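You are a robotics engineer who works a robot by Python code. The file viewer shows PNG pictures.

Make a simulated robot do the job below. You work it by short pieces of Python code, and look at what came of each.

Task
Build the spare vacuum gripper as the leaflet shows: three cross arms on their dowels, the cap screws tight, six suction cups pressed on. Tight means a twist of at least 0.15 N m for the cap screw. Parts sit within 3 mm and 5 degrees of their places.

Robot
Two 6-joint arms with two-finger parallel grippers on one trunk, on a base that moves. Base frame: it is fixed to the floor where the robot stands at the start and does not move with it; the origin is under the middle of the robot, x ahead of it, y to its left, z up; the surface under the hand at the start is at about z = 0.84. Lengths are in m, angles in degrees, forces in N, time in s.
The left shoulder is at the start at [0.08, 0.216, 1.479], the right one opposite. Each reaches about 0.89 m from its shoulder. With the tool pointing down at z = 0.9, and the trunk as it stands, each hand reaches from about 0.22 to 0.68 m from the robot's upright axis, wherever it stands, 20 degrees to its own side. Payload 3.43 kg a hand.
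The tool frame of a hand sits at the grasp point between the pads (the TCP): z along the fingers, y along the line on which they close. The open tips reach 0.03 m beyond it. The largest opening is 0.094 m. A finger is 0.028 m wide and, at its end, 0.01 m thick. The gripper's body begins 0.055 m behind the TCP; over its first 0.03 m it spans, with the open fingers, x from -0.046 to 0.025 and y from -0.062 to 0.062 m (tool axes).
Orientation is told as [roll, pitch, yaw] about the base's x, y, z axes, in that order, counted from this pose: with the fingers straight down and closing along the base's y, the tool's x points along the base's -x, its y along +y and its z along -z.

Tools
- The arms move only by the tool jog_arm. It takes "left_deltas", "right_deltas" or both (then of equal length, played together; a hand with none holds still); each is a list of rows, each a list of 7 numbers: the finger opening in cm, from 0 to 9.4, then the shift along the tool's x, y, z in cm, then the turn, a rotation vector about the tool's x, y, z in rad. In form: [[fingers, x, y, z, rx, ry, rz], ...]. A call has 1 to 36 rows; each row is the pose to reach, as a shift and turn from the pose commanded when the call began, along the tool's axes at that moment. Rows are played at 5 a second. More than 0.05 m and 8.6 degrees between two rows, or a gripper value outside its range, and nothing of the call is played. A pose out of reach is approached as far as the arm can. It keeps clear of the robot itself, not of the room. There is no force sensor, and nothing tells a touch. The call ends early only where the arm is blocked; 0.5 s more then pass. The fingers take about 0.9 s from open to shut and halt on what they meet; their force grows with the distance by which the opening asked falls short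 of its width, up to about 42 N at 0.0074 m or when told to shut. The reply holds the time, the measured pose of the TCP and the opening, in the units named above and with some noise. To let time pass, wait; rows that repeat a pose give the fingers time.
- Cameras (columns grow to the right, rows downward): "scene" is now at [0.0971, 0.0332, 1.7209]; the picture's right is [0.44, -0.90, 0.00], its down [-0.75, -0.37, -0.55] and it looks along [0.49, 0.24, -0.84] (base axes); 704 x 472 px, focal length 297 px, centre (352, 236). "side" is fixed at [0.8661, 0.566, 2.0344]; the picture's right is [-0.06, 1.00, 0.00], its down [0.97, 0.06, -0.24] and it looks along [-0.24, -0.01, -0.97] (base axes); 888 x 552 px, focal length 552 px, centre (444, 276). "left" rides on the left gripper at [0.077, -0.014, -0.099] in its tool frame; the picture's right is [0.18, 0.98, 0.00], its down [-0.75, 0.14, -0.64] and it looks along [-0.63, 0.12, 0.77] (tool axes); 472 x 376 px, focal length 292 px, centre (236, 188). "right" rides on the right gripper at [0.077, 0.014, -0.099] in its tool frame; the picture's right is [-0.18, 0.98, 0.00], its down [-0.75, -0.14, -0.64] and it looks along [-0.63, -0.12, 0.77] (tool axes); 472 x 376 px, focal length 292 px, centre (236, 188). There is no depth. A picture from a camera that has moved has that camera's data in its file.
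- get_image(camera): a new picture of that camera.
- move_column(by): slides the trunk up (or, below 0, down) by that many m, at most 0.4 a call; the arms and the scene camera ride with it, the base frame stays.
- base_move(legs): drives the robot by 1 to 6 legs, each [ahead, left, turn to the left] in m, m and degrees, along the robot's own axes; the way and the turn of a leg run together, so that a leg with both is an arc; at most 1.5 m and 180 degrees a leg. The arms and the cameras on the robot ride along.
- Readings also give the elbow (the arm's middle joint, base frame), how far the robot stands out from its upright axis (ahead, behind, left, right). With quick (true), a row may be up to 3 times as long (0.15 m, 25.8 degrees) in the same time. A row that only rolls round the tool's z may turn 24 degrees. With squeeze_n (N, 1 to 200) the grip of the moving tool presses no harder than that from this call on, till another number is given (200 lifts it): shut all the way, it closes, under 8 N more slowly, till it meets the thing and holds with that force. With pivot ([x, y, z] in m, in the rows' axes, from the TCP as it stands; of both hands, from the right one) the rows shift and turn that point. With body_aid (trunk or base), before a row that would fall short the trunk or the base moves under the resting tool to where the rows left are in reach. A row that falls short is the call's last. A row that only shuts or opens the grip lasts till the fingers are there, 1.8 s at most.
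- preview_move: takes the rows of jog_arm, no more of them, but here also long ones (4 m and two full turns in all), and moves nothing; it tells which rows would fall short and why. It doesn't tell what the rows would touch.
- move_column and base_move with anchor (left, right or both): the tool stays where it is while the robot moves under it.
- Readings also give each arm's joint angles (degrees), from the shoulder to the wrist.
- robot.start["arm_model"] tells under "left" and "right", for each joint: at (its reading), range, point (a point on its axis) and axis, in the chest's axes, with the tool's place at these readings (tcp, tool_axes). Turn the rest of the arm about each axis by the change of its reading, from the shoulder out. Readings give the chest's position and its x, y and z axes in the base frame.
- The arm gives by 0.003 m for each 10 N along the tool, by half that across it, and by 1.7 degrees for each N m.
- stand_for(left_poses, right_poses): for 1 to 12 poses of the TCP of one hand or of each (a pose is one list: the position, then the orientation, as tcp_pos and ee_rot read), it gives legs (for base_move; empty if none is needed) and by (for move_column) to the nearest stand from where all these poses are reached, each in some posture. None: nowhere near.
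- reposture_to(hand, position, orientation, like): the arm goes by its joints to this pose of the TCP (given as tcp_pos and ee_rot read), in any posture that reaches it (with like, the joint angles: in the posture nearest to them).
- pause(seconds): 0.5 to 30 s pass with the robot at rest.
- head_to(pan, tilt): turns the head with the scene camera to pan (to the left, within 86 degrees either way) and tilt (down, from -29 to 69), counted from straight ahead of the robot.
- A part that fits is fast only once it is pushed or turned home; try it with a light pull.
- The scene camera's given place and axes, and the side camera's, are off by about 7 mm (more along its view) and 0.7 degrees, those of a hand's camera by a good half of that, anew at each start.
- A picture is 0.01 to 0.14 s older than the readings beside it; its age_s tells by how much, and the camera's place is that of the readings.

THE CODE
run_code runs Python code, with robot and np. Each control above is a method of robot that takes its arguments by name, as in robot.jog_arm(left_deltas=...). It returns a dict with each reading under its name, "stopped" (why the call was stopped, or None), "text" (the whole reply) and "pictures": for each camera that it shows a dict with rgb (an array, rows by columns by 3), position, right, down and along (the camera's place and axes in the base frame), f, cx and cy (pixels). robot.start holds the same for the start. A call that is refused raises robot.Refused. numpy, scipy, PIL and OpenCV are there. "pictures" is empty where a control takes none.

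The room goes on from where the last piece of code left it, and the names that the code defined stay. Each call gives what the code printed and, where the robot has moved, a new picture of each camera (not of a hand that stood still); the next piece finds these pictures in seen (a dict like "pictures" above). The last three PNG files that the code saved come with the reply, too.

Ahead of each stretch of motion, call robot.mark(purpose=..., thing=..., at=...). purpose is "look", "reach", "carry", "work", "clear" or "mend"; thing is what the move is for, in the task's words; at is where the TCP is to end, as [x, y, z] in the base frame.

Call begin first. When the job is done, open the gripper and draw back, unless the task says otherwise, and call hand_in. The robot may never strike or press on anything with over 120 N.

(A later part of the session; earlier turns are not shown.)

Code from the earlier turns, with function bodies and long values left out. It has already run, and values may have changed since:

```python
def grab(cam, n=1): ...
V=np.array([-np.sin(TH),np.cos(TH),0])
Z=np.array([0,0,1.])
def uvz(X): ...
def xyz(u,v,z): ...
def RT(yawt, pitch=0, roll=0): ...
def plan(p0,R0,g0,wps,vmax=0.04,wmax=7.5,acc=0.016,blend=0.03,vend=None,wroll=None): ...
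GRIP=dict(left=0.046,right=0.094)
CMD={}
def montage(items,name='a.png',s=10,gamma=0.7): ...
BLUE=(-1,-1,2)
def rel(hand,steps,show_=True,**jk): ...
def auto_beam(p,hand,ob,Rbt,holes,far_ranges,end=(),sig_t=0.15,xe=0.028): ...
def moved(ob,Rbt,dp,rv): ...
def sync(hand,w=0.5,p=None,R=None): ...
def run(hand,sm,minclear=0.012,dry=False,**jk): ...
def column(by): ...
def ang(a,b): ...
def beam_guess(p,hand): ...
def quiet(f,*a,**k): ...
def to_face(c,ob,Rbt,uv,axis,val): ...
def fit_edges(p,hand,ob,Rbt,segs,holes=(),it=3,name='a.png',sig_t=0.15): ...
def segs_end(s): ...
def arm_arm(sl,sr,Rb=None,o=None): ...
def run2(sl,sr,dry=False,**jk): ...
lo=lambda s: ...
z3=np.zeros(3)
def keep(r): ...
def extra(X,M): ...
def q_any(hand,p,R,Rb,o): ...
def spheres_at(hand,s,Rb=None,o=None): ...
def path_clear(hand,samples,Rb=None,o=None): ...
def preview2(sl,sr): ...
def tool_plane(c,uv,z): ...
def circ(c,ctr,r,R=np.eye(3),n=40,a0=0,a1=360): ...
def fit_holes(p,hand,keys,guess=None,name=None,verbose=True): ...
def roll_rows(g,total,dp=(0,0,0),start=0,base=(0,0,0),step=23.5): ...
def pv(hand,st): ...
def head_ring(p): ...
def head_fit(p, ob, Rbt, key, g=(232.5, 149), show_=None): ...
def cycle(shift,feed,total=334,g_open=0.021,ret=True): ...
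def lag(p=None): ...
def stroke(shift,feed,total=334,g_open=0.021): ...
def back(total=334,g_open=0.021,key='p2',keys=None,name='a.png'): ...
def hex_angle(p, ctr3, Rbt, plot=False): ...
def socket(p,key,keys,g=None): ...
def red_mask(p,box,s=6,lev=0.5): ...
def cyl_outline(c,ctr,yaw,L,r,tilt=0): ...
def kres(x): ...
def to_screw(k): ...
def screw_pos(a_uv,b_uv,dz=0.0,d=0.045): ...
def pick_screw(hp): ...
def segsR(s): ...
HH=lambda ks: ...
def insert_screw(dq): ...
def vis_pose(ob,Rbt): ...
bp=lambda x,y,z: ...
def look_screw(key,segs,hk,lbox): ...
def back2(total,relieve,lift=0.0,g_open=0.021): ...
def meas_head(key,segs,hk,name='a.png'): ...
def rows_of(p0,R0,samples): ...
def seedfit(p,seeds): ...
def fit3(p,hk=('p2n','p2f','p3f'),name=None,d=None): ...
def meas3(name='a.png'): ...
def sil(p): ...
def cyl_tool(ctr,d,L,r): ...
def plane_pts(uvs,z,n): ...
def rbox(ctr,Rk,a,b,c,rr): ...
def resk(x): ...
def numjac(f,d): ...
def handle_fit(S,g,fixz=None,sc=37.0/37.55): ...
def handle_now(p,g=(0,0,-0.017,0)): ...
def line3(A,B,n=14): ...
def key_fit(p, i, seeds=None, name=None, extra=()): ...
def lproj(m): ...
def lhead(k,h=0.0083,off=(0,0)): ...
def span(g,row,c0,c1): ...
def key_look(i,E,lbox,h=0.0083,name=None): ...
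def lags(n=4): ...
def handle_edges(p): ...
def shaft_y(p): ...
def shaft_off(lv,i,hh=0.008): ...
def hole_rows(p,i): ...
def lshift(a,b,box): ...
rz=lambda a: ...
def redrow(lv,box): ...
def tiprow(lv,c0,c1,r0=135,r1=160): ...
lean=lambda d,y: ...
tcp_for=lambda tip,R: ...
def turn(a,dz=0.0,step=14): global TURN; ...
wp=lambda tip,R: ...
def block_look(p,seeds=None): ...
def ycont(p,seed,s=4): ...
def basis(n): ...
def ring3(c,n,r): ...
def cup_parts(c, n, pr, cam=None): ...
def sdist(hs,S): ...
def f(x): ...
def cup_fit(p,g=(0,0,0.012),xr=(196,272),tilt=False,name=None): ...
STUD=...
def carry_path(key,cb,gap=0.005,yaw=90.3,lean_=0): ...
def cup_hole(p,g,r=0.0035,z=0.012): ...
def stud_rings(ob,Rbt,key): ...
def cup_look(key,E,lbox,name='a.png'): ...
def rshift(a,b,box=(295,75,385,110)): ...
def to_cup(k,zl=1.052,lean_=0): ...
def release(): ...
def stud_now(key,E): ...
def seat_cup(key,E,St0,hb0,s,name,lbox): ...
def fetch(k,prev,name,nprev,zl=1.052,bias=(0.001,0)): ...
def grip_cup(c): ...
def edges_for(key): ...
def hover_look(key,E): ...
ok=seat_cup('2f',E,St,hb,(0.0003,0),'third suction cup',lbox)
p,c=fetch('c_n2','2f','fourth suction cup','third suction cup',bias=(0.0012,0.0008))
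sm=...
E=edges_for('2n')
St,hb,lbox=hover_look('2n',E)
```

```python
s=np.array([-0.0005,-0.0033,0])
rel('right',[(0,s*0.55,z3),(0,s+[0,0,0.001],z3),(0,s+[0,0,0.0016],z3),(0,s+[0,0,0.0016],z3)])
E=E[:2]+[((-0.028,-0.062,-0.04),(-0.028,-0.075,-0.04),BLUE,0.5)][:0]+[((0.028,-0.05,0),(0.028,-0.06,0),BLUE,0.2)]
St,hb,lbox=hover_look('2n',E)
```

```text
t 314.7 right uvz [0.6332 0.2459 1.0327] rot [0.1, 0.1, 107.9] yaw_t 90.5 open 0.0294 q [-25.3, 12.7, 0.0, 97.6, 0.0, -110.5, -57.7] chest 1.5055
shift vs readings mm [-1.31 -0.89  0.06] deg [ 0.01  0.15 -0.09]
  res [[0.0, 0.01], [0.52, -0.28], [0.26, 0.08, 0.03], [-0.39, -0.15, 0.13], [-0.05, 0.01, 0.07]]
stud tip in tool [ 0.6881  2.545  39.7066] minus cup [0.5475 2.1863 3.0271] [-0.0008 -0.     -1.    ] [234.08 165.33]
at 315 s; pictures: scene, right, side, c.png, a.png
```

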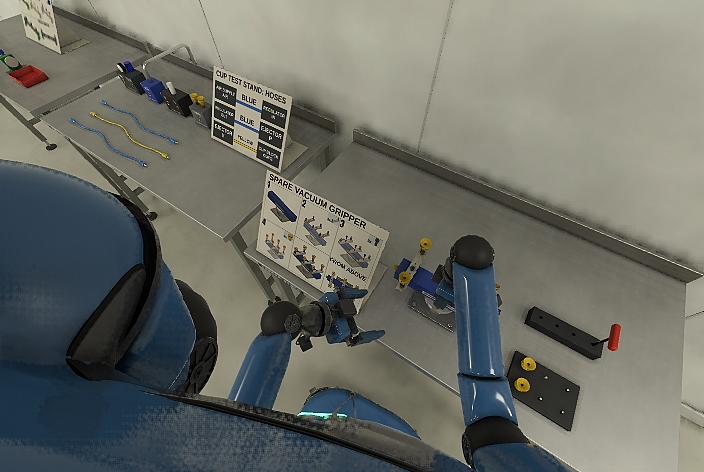

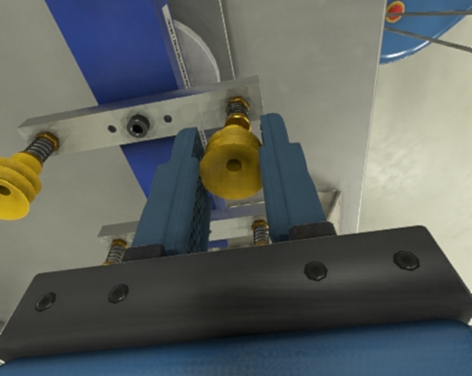

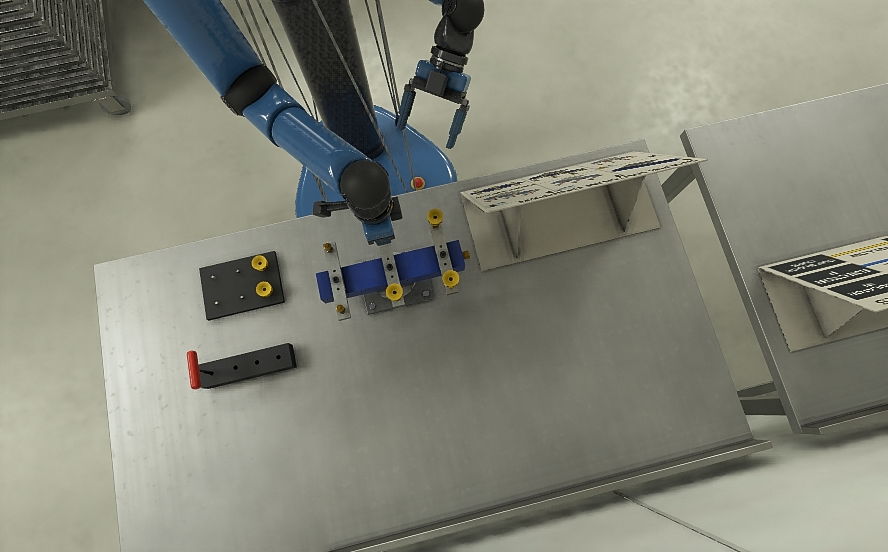

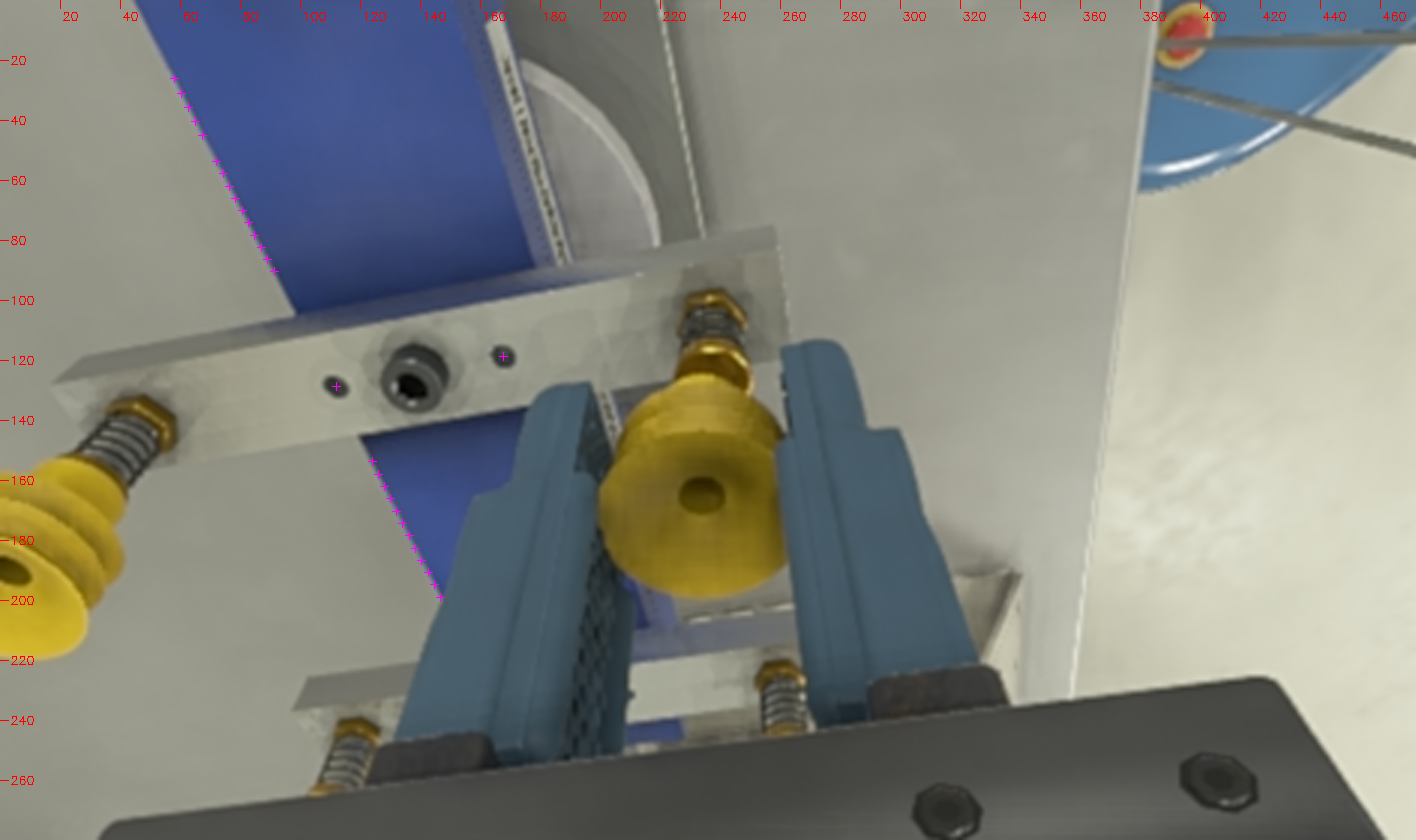

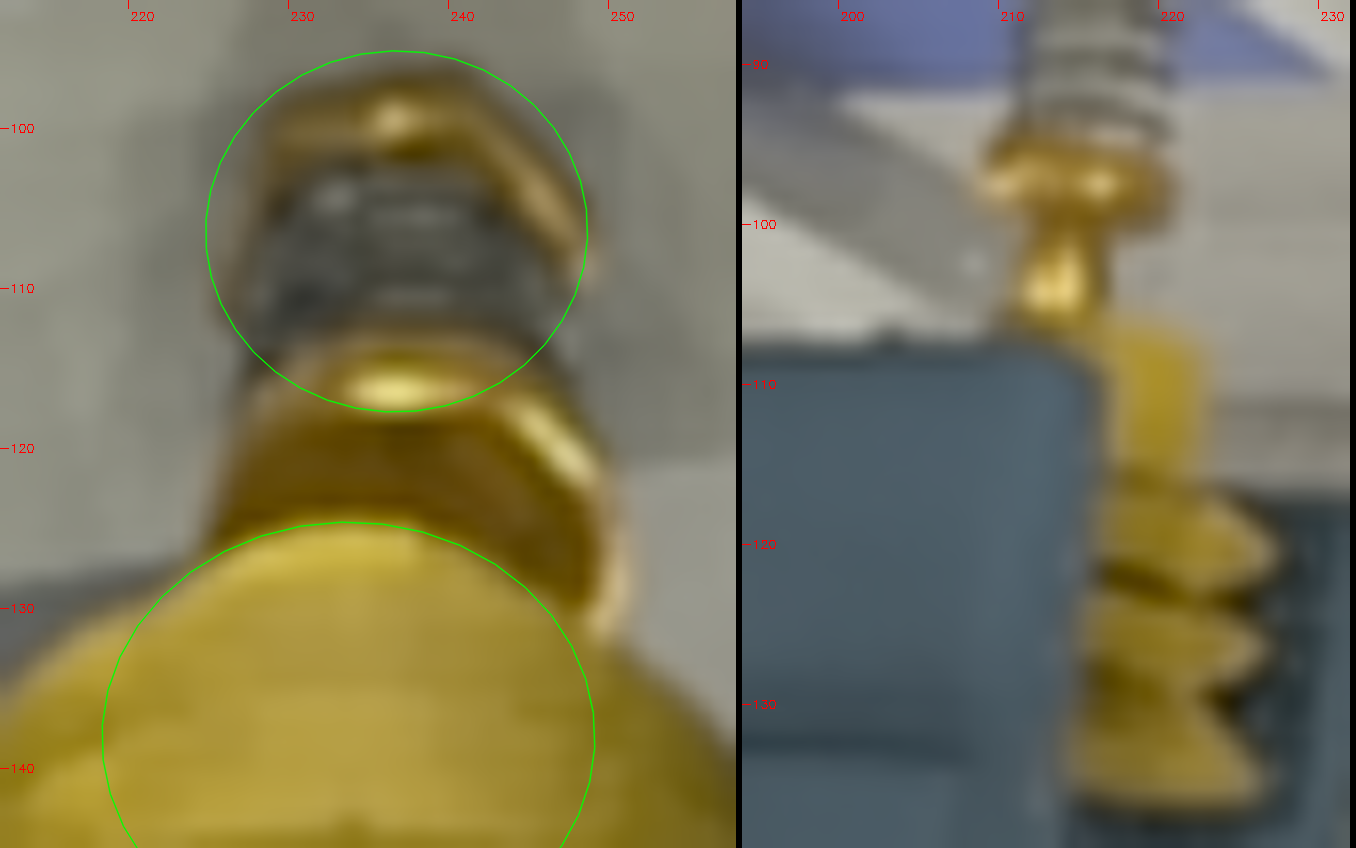

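```python
s=np.array([0.0003,0.0014,0.0004])
rel('right',[(0,s*0.6,z3),(0,s,z3),(0,s,z3),(0,s,z3)])
St,hb,lbox=hover_look('2n',E)
```

```text
t 315.6 right uvz [0.6318 0.2449 1.0314] rot [0.1, 0.0, 107.9] yaw_t 90.5 open 0.0294 q [-25.3, 12.4, 0.0, 98.1, 0.0, -110.6, -57.8] chest 1.5055
shift vs readings mm [-1.29 -1.51  1.82] deg [-0.01  0.16 -0.06]
  res [[0.02, -0.06], [0.47, -0.19], [0.16, 0.08, 0.06], [-0.37, -0.15, 0.02], [-0.0, 0.0, 0.03]]
stud tip in tool [-0.256   0.8633 39.397 ] minus cup [-0.3967  0.5047  2.7176] [-0.0003 -0.0015 -1.    ] [234.08 165.33]
at 316 s; pictures: scene, side, c.png, a.png
```

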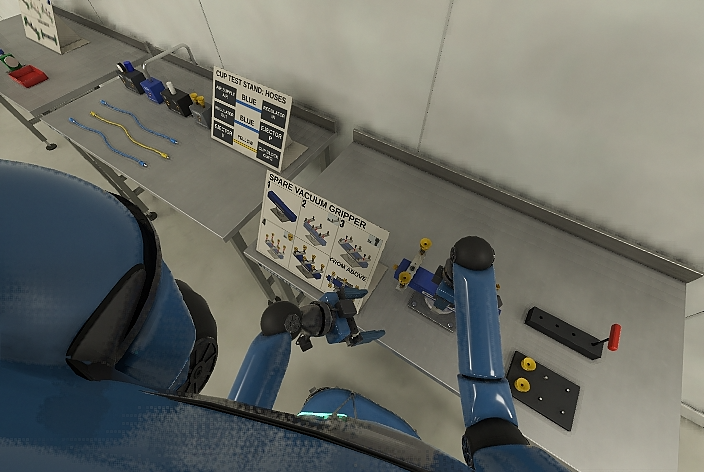

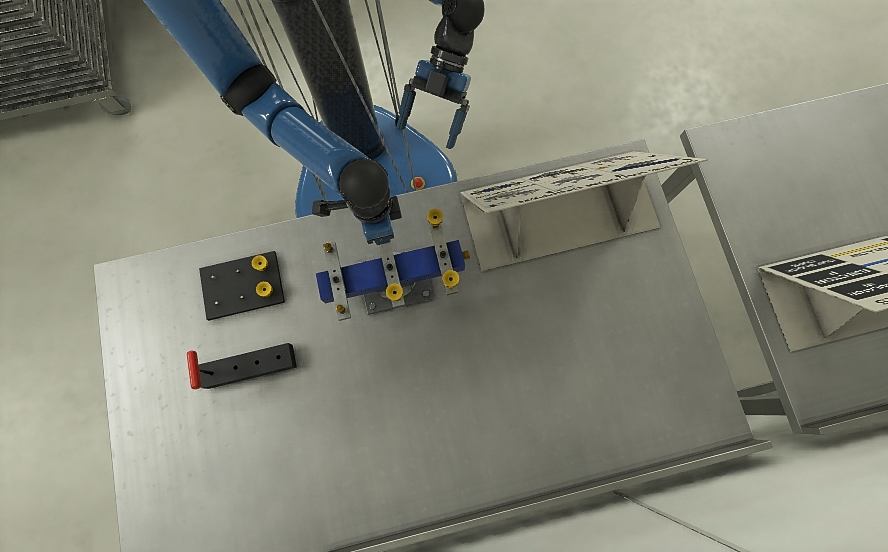

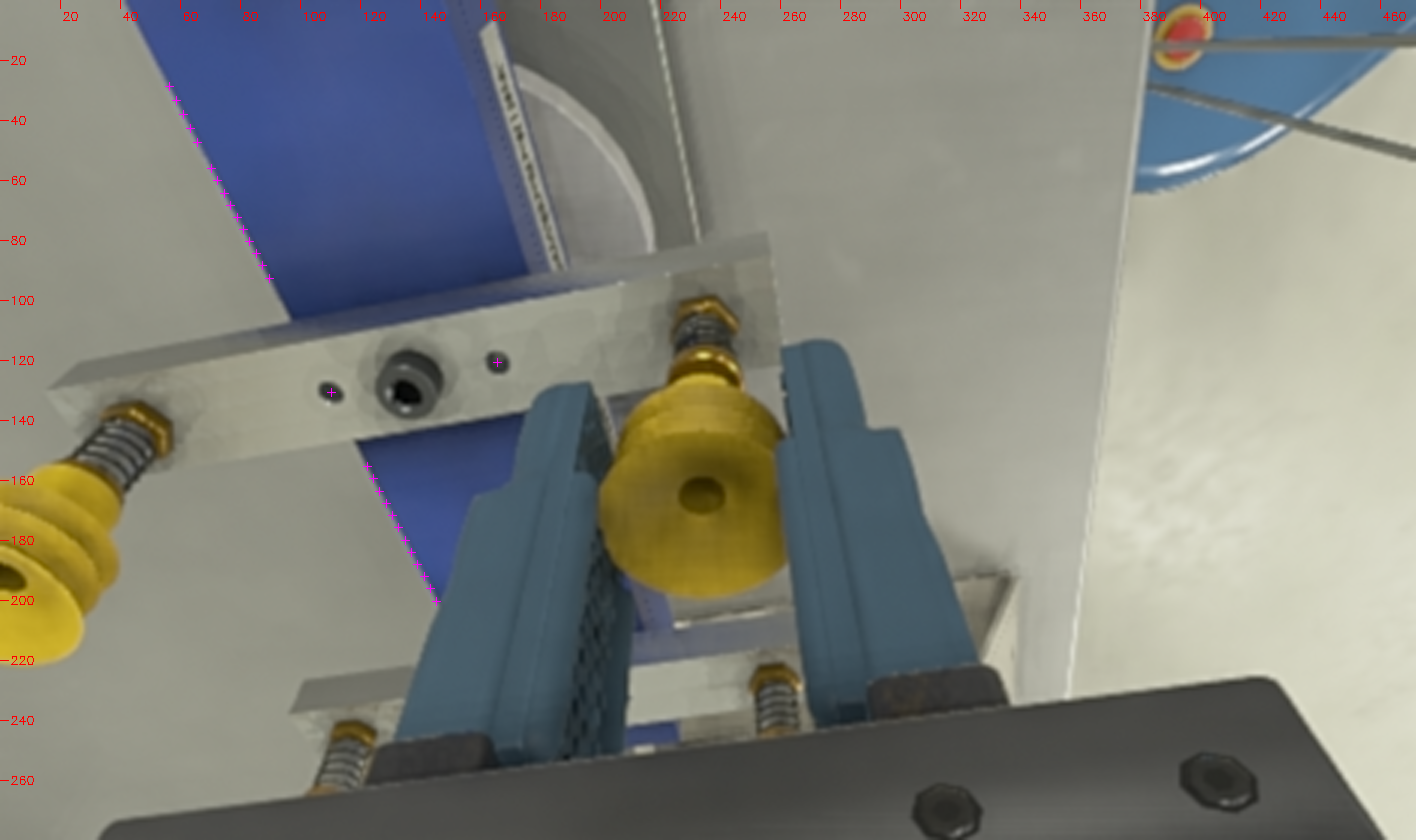

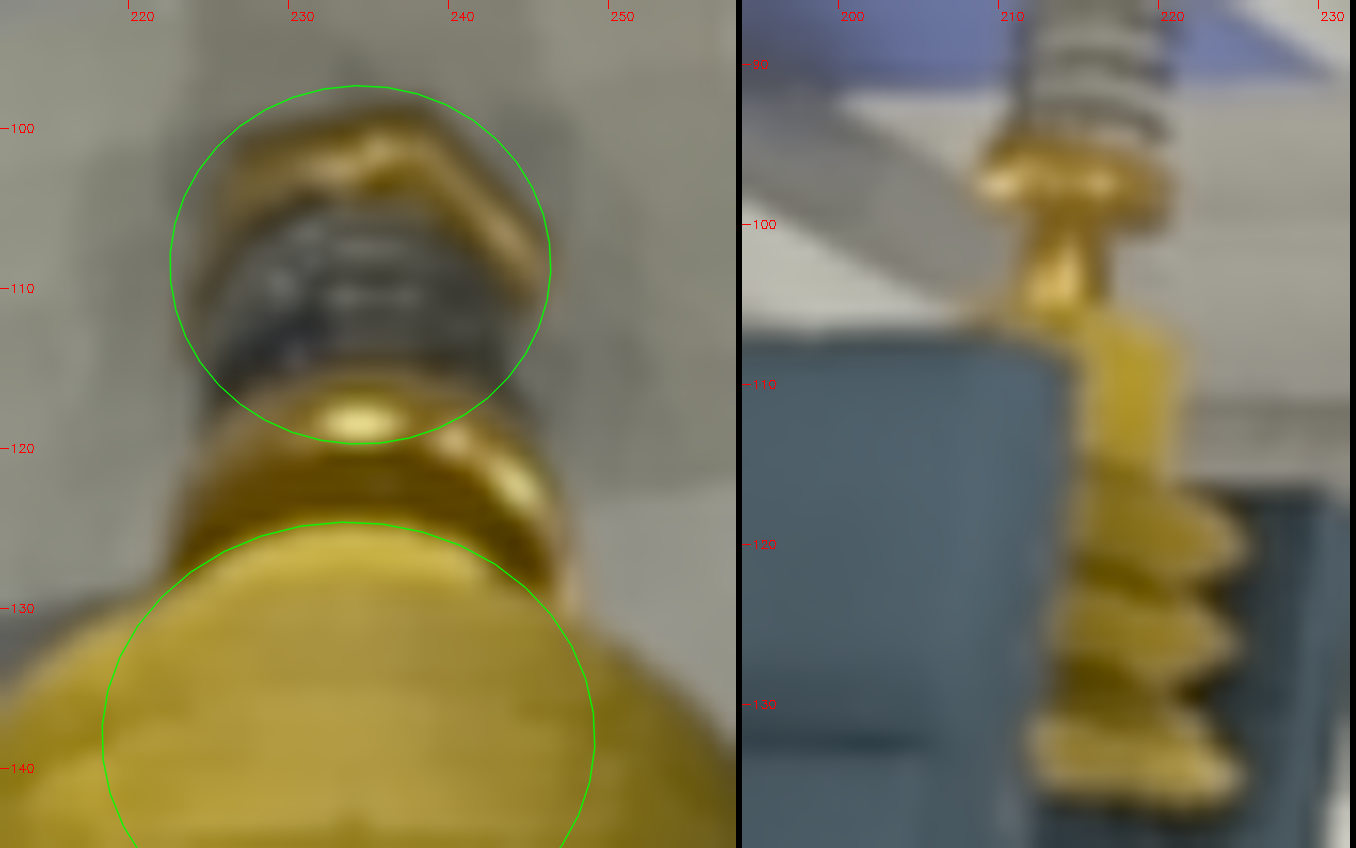

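```python
ok=seat_cup('2n',E,St,hb,(-0.0001,0.0004),'fourth suction cup',lbox);print(ok)
```

```text
stud tip in tool [-0.67 -0.12 33.71] cup hole px [234.09 165.33]
dip: commanded 5.7 went 5.7
stud tip in tool [-0.67  0.16 31.53] cup hole px [234.08 165.33]
press: commanded 11.5 went 2.2, depth 5.2
ODD
False
at 318 s; pictures: scene, right, side, a.png
```

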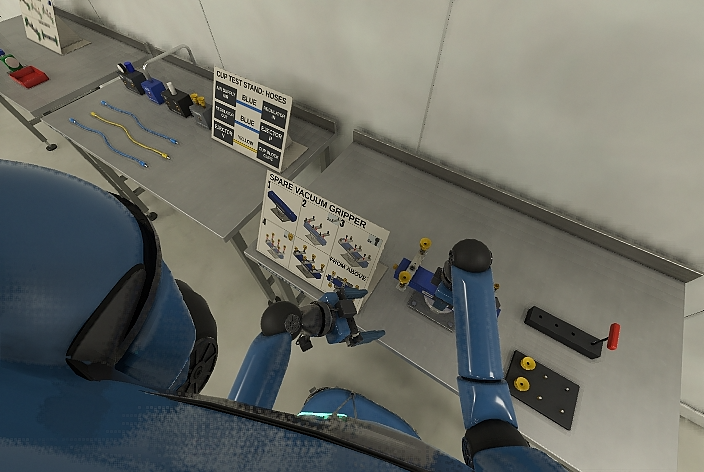

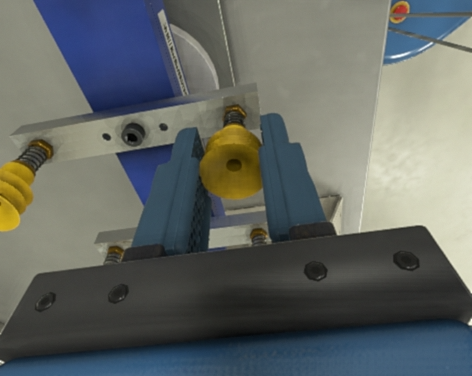

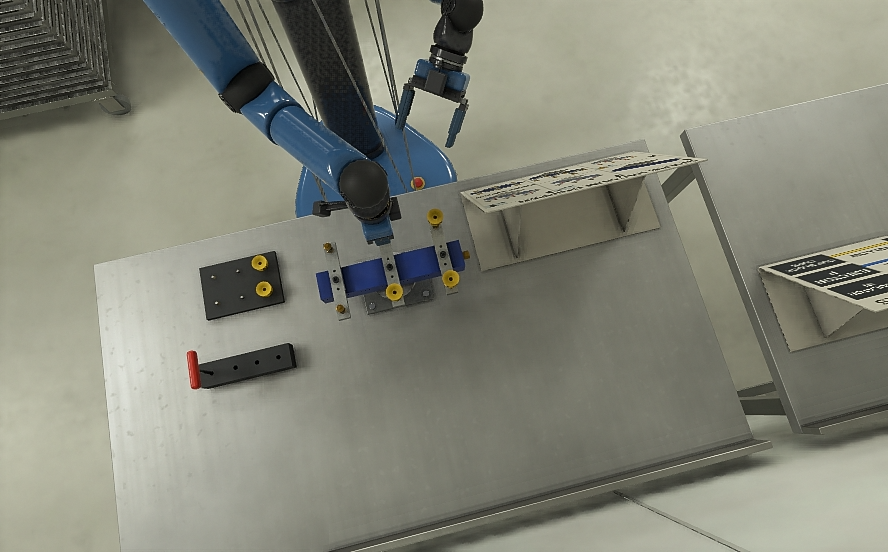

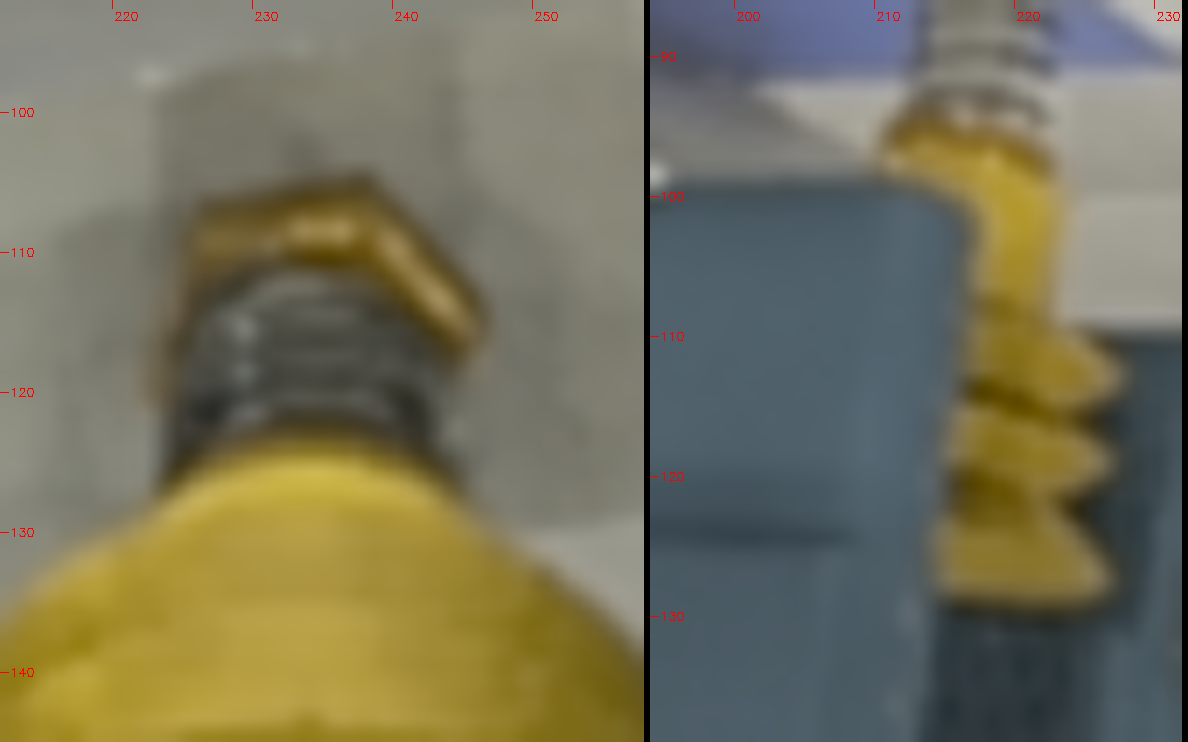

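```python
p2=grab('right',8);lv2=grab('left',8)
rel('right',[(0,np.array([0,0,-0.0098*f]),z3) for f in (0.4,0.8,1,1)])
p3=grab('right',8);lv=grab('left',8)
print('nut shift px',rshift(p2,p3,(220,102,250,118)),'bar',rshift(p2,p3,(95,115,180,150)),'left finger',lshift(lv2,lv,(190,95,208,135)),'bg',lshift(lv2,lv,(235,85,265,105)))
montage([(p3,(212,92,258,145)),(lv,lbox)],'a.png',s=14)
```

```text
t 318.7 right uvz [0.6311 0.2448 1.023 ] rot [-0.3, 0.0, 107.8] yaw_t 90.4 open 0.0294 q [-25.5, 11.7, 0.0, 97.6, -0.3, -109.0, -57.6] chest 1.506
nut shift px (np.float64(0.0), np.float64(0.25), 0.949) bar (np.float64(0.0), np.float64(0.5), 0.996) left finger (np.float64(-1.5), np.float64(-0.16666666666666607), 0.9902450442314148) bg (np.float64(-1.0), np.float64(0.0), 0.996435821056366)
at 319 s; pictures: scene, side, a.png
```

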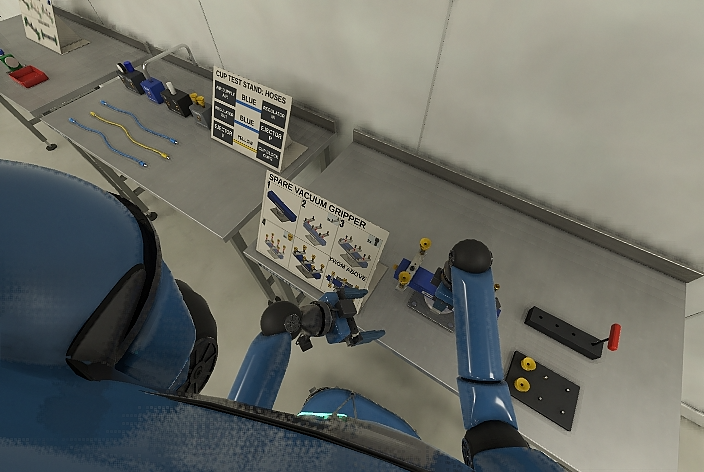

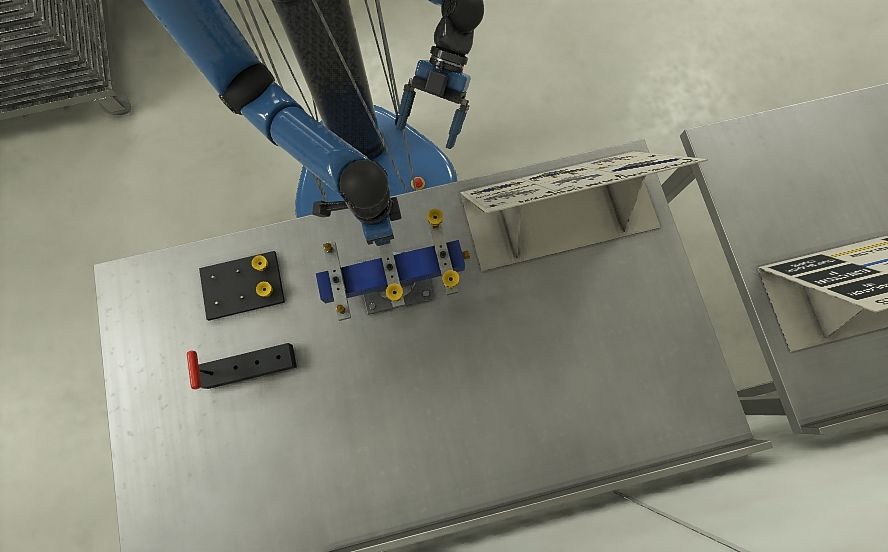

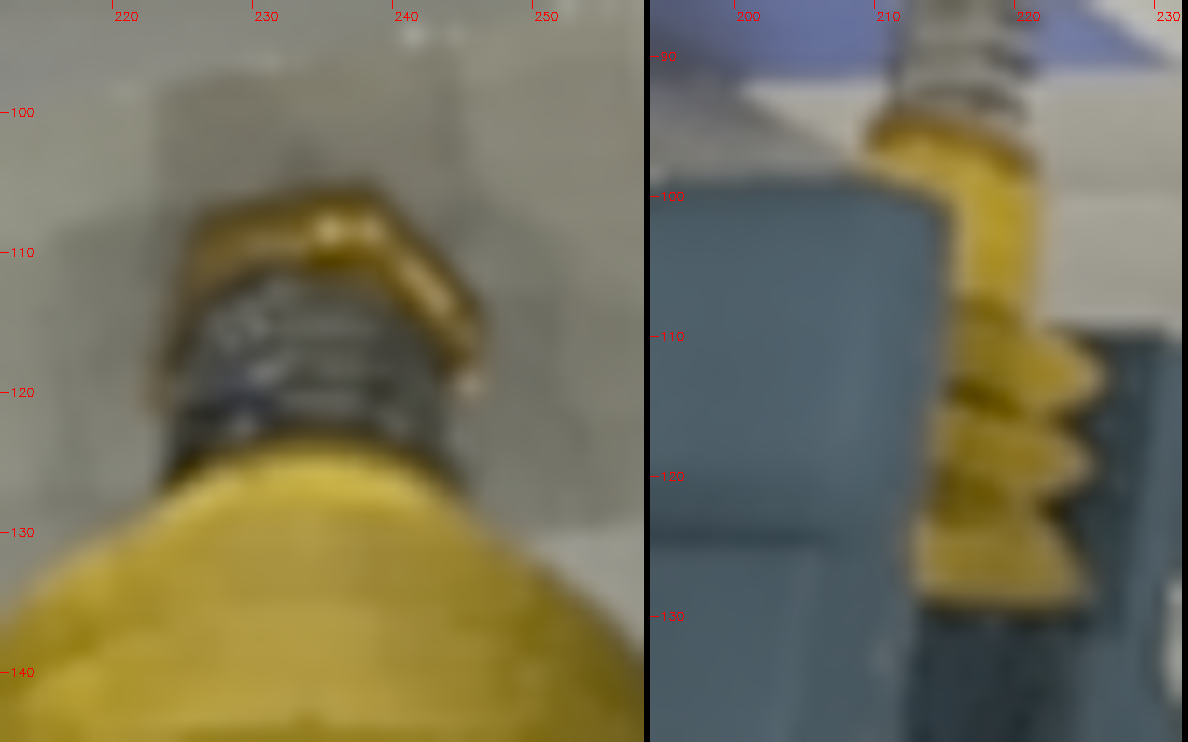

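```python
print(uvz(CMD['right'][0]))
_g=GRIP['right'];sm=to_cup('c_f3',1.041);print(path_clear('right',sm))
p,c=fetch('c_f3','2n','fifth suction cup','fourth suction cup',zl=1.041,bias=(0.0005,0.0005))
lv=grab('left',10);montage([(lv,(185,65,285,165))],'b.png',s=9,gamma=0.7)
```

```text
[0.6315 0.2451 1.0248]
{'n': 14, 'clear': 0.139, 'row': 0, 'sph': 32, 'elbow': (82, 104), 'q6min': -113.1, 'q7': (-97, -58)}
meas-cmd mm [-2.   3.2 -1.3] deg [-0.29 -0.09  0.1 ]
[[0.631, 0.244, 1.033], [0.631, 0.228, 1.041], [0.637, 0.193, 1.04], [0.654, 0.154, 1.039], [0.672, 0.114, 1.037], [0.687, 0.075, 1.033], [0.679, 0.042, 1.008], [0.668, 0.009, 0.982], [0.658, -0.02, 0.956], [0.656, -0.029, 0.928], [0.656, -0.03, 0.906], [0.656, -0.03, 0.892], [0.656, -0.03, 0.889], [0.656, -0.03, 0.889]]
{'n': 14, 'clear': 0.138, 'row': 0, 'sph': 32, 'elbow': (82, 104), 'q6min': -113.0, 'q7': (-97, -58)}
t 322.8 right uvz [ 0.656  -0.031   0.8887] rot [0.2, 0.2, 107.9] yaw_t 90.5 open 0.0418 q [14.5, 5.2, 0.0, 81.5, -0.1, -86.8, -97.6] chest 1.506
cup hole [-1.54  0.47 13.59] tilt deg [0. 0.] rms 0.20 hole miss [-0.17 -0.6 ]
at 323 s; pictures: scene, right, side, a.png, b.png
```

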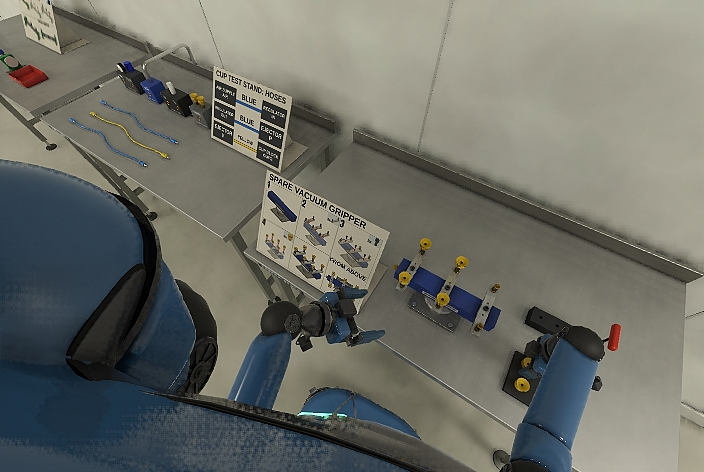

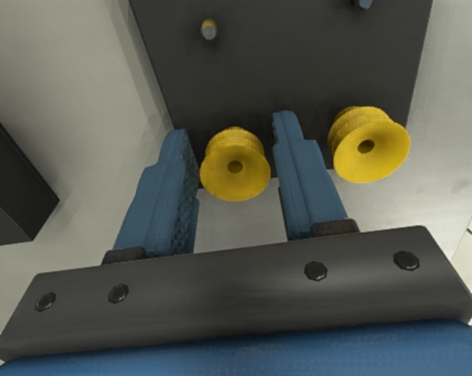

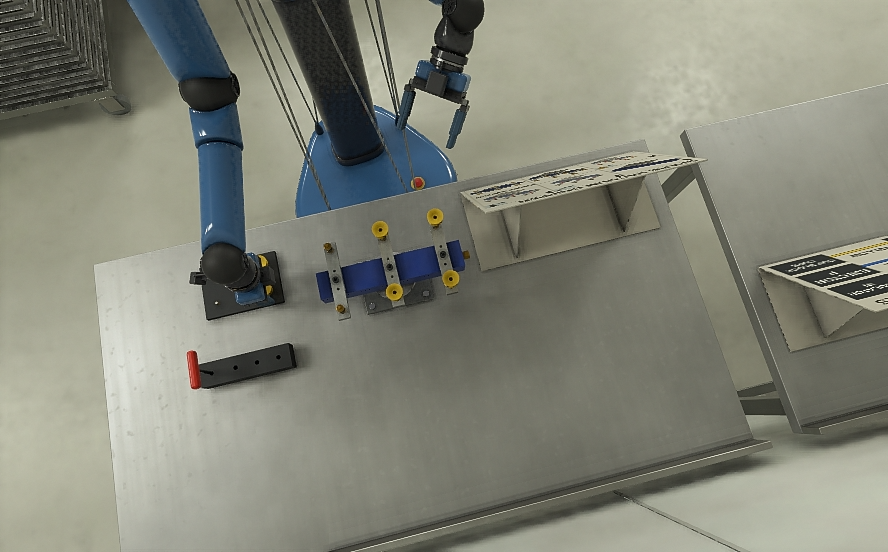

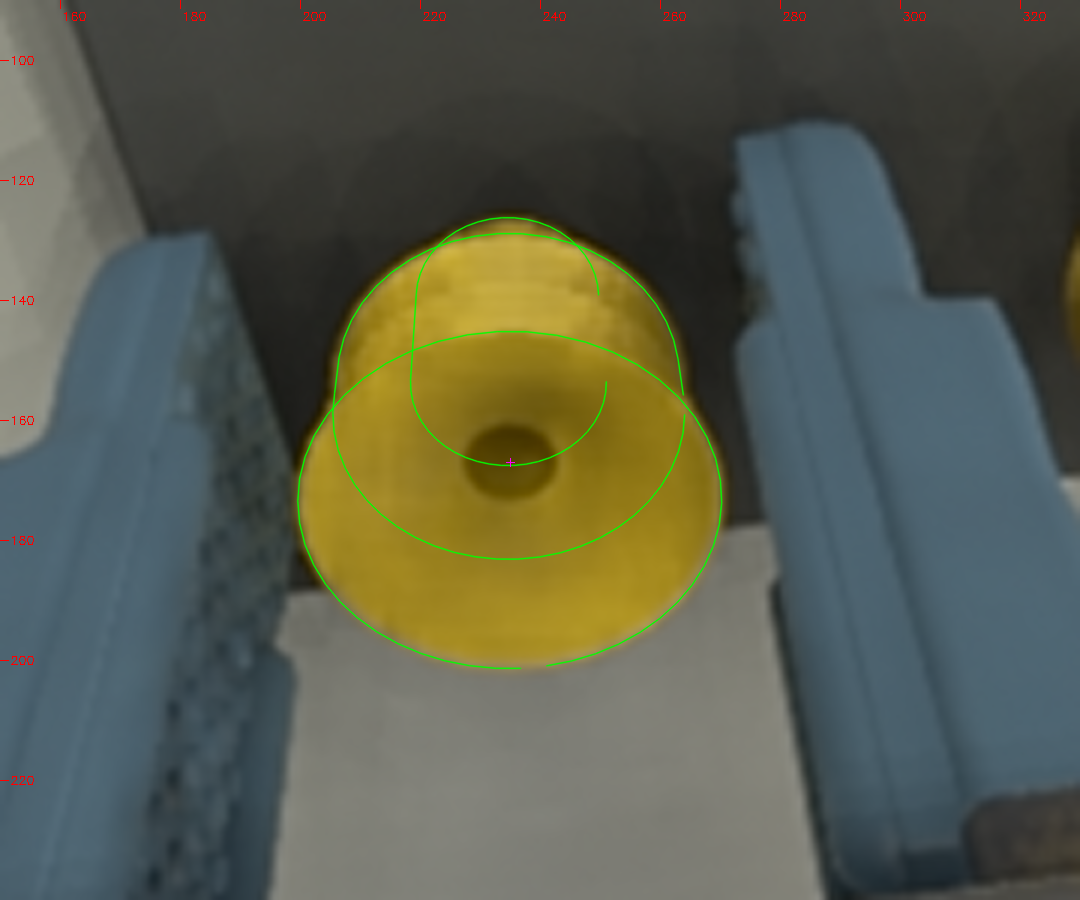

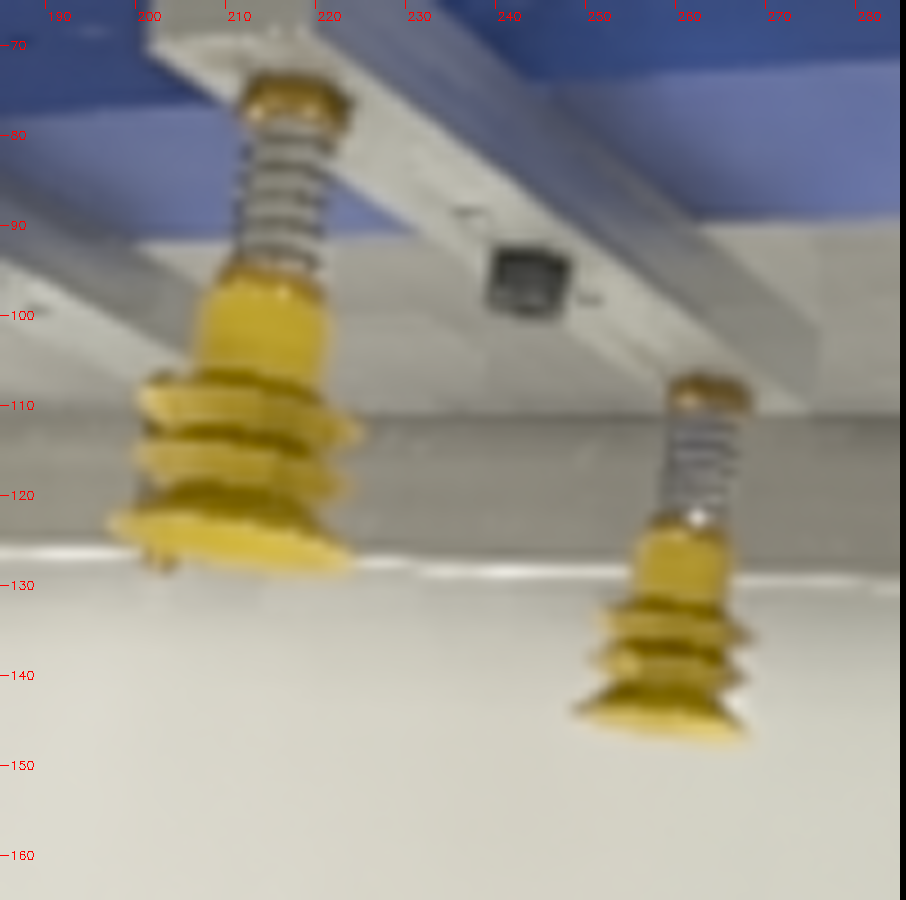

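```python
cb=grip_cup(c)
p0,Rr=CMD['right'];S_=bp(*STUD['1f']);R9=RT(90.3);zt=0.9935+0.012+cb[2];hv=S_+0.004*Z-R9@cb
sm=plan(p0,Rr,0,[(np.r_[p0[:2],0.935],Rr,0),(xyz(0.735,0.065,zt-0.002),R9,0),(np.r_[hv[:2],zt]-0.012*V,R9,0),(hv,R9,0)],blend=0.016,vmax=0.042,wmax=8,acc=0.012,vend=0.003);sm+=[sm[-1]]
print([(np.round(uvz(a[0]+a[1]@cb),3).tolist()) for a in sm])
robot.mark(purpose='carry',thing='fifth suction cup',at=list(S_+0.029*Z))
run('right',sm)
E=edges_for('1f');St,hb,lbox=hover_look('1f',E)
```

```text
t 323.7 right uvz [ 0.6556 -0.0305  0.8875] rot [0.2, 0.2, 107.9] yaw_t 90.5 open 0.0296 q [14.4, 5.1, 0.0, 81.6, -0.1, -86.8, -97.5] chest 1.506
cup hole [-0.55  0.26 13.79] tilt deg [1.1 1.3] rms 0.17 hole miss [-0.08 -0.95]
hole px [234.17 165.67] in tool [-0.7139  0.2819 13.1963]
meas-cmd mm [ 0.3 -1.9  0.1] deg [-0.09  0.04  0.25]
[[0.656, -0.029, 0.858], [0.656, -0.029, 0.876], [0.66, -0.024, 0.901], [0.677, -0.004, 0.926], [0.695, 0.017, 0.949], [0.712, 0.039, 0.973], [0.73, 0.061, 0.997], [0.743, 0.086, 1.004], [0.753, 0.109, 1.005], [0.758, 0.125, 1.003], [0.759, 0.133, 0.999], [0.759, 0.135, 0.998], [0.759, 0.135, 0.998]]
{'n': 13, 'clear': 0.251, 'row': 11, 'sph': 36, 'elbow': (81, 93), 'q6min': -108.7, 'q7': (-97, -77)}
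t 326.4 right uvz [0.7602 0.1324 1.0336] rot [0.2, 0.2, 107.9] yaw_t 90.5 open 0.0297 q [-6.1, 24.3, 0.0, 81.1, -0.1, -105.5, -76.9] chest 1.506
shift vs readings mm [-0.1  -0.39  1.01] deg [-0.05 -0.44  0.06]
  res [[-0.72, -0.46], [-0.58, -0.17], [-0.33, -0.2, -0.1], [1.95, 0.36, 0.28], [0.36, 0.27, 0.29]]
stud tip in tool [-2.5714  1.0847 40.9834] minus cup [-1.8575  0.8028  3.3871] [ 0.0001  0.0097 -1.    ] [233.92 165.67]
at 326 s; pictures: scene, right, side, c.png, a.png
```

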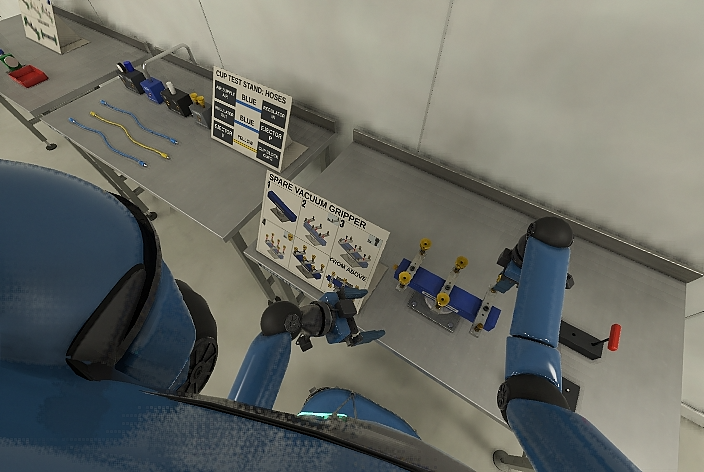

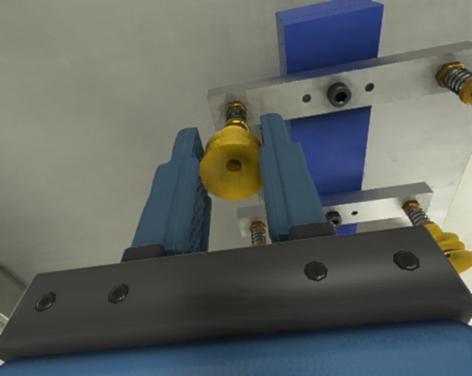

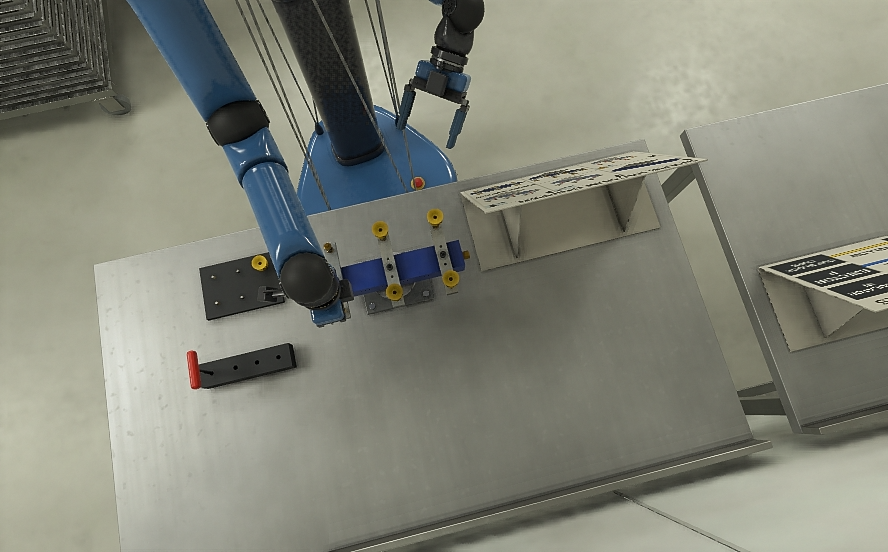

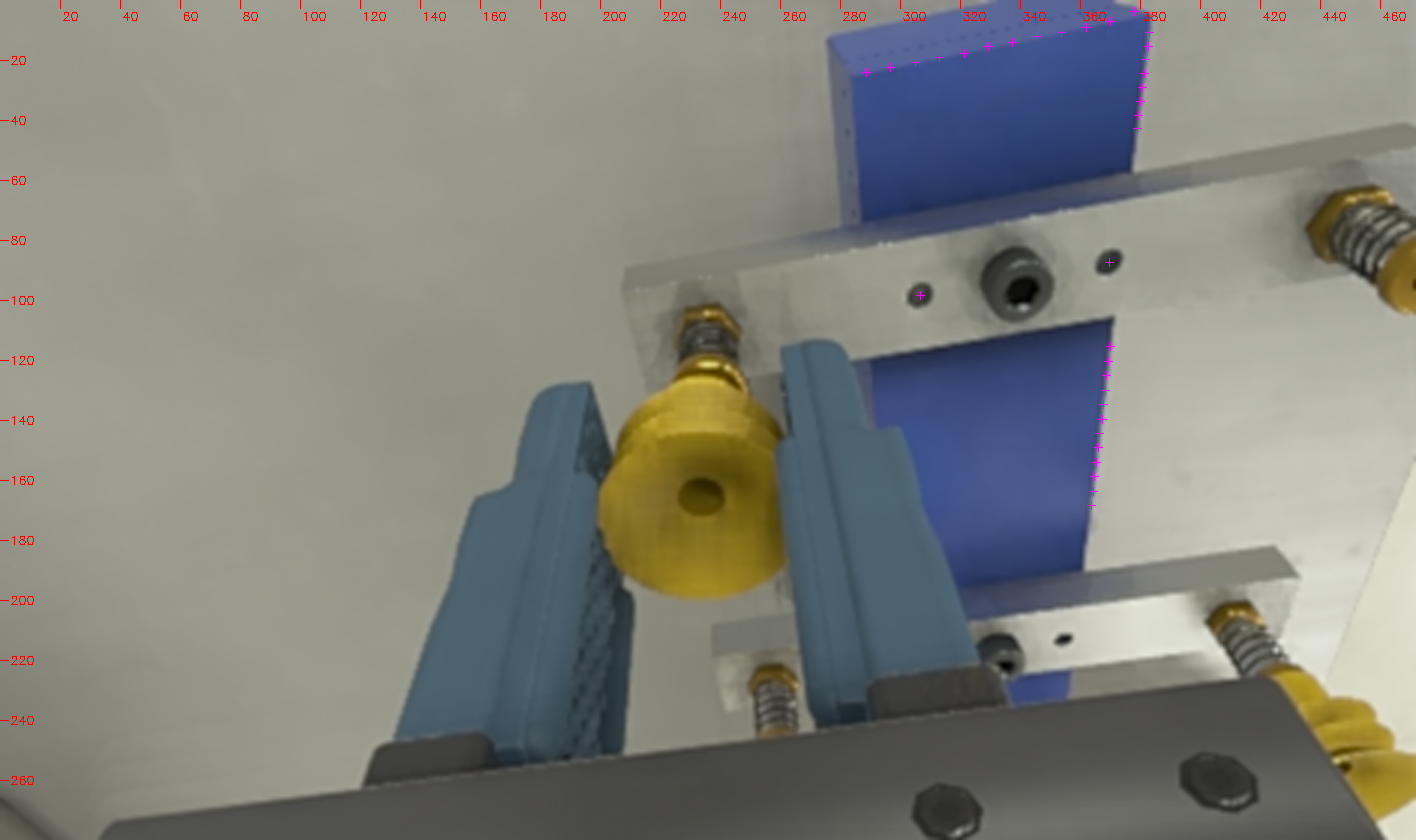

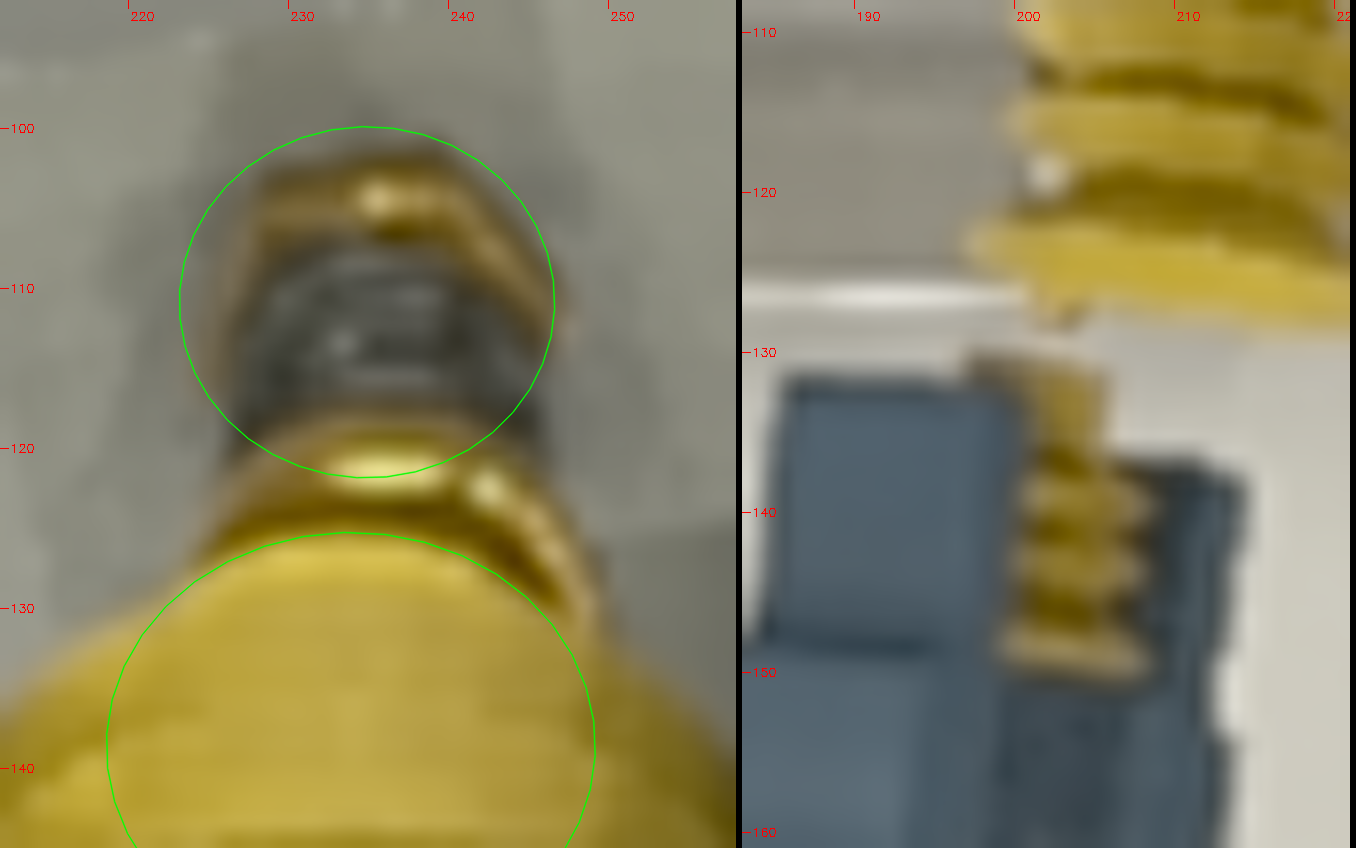

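```python
E=[E[0],E[2],((0.028,-0.147,-0.04),(0.028,-0.132,-0.04),BLUE,0.4),((0.026,-0.15,-0.04),(0.004,-0.15,-0.04),BLUE,0.3)]
s=np.array([-0.002,0.0007,0.0008])
rel('right',[(0,s*0.6,z3),(0,s,z3),(0,s,z3),(0,s,z3)])
St,hb,lbox=hover_look('1f',E)
```

```text
t 327.3 right uvz [0.7583 0.1353 1.0351] rot [0.2, 0.2, 107.9] yaw_t 90.5 open 0.0297 q [-6.4, 24.2, 0.0, 81.1, 0.0, -105.4, -76.7] chest 1.506
shift vs readings mm [-1.43 -0.1   3.15] deg [-0.27 -0.38  0.02]
  res [[-0.78, -0.44], [-0.54, -0.14], [-0.31, -0.26, -0.17], [0.3, 0.18, 0.08], [-0.52, -0.12, 0.05], [-0.52, -0.54, -0.56]]
stud tip in tool [-1.1703  0.3141 41.1218] minus cup [-0.4565  0.0321  3.5254] [-0.0043  0.0083 -1.    ] [233.92 165.67]
at 327 s; pictures: scene, side, c.png, a.png
```

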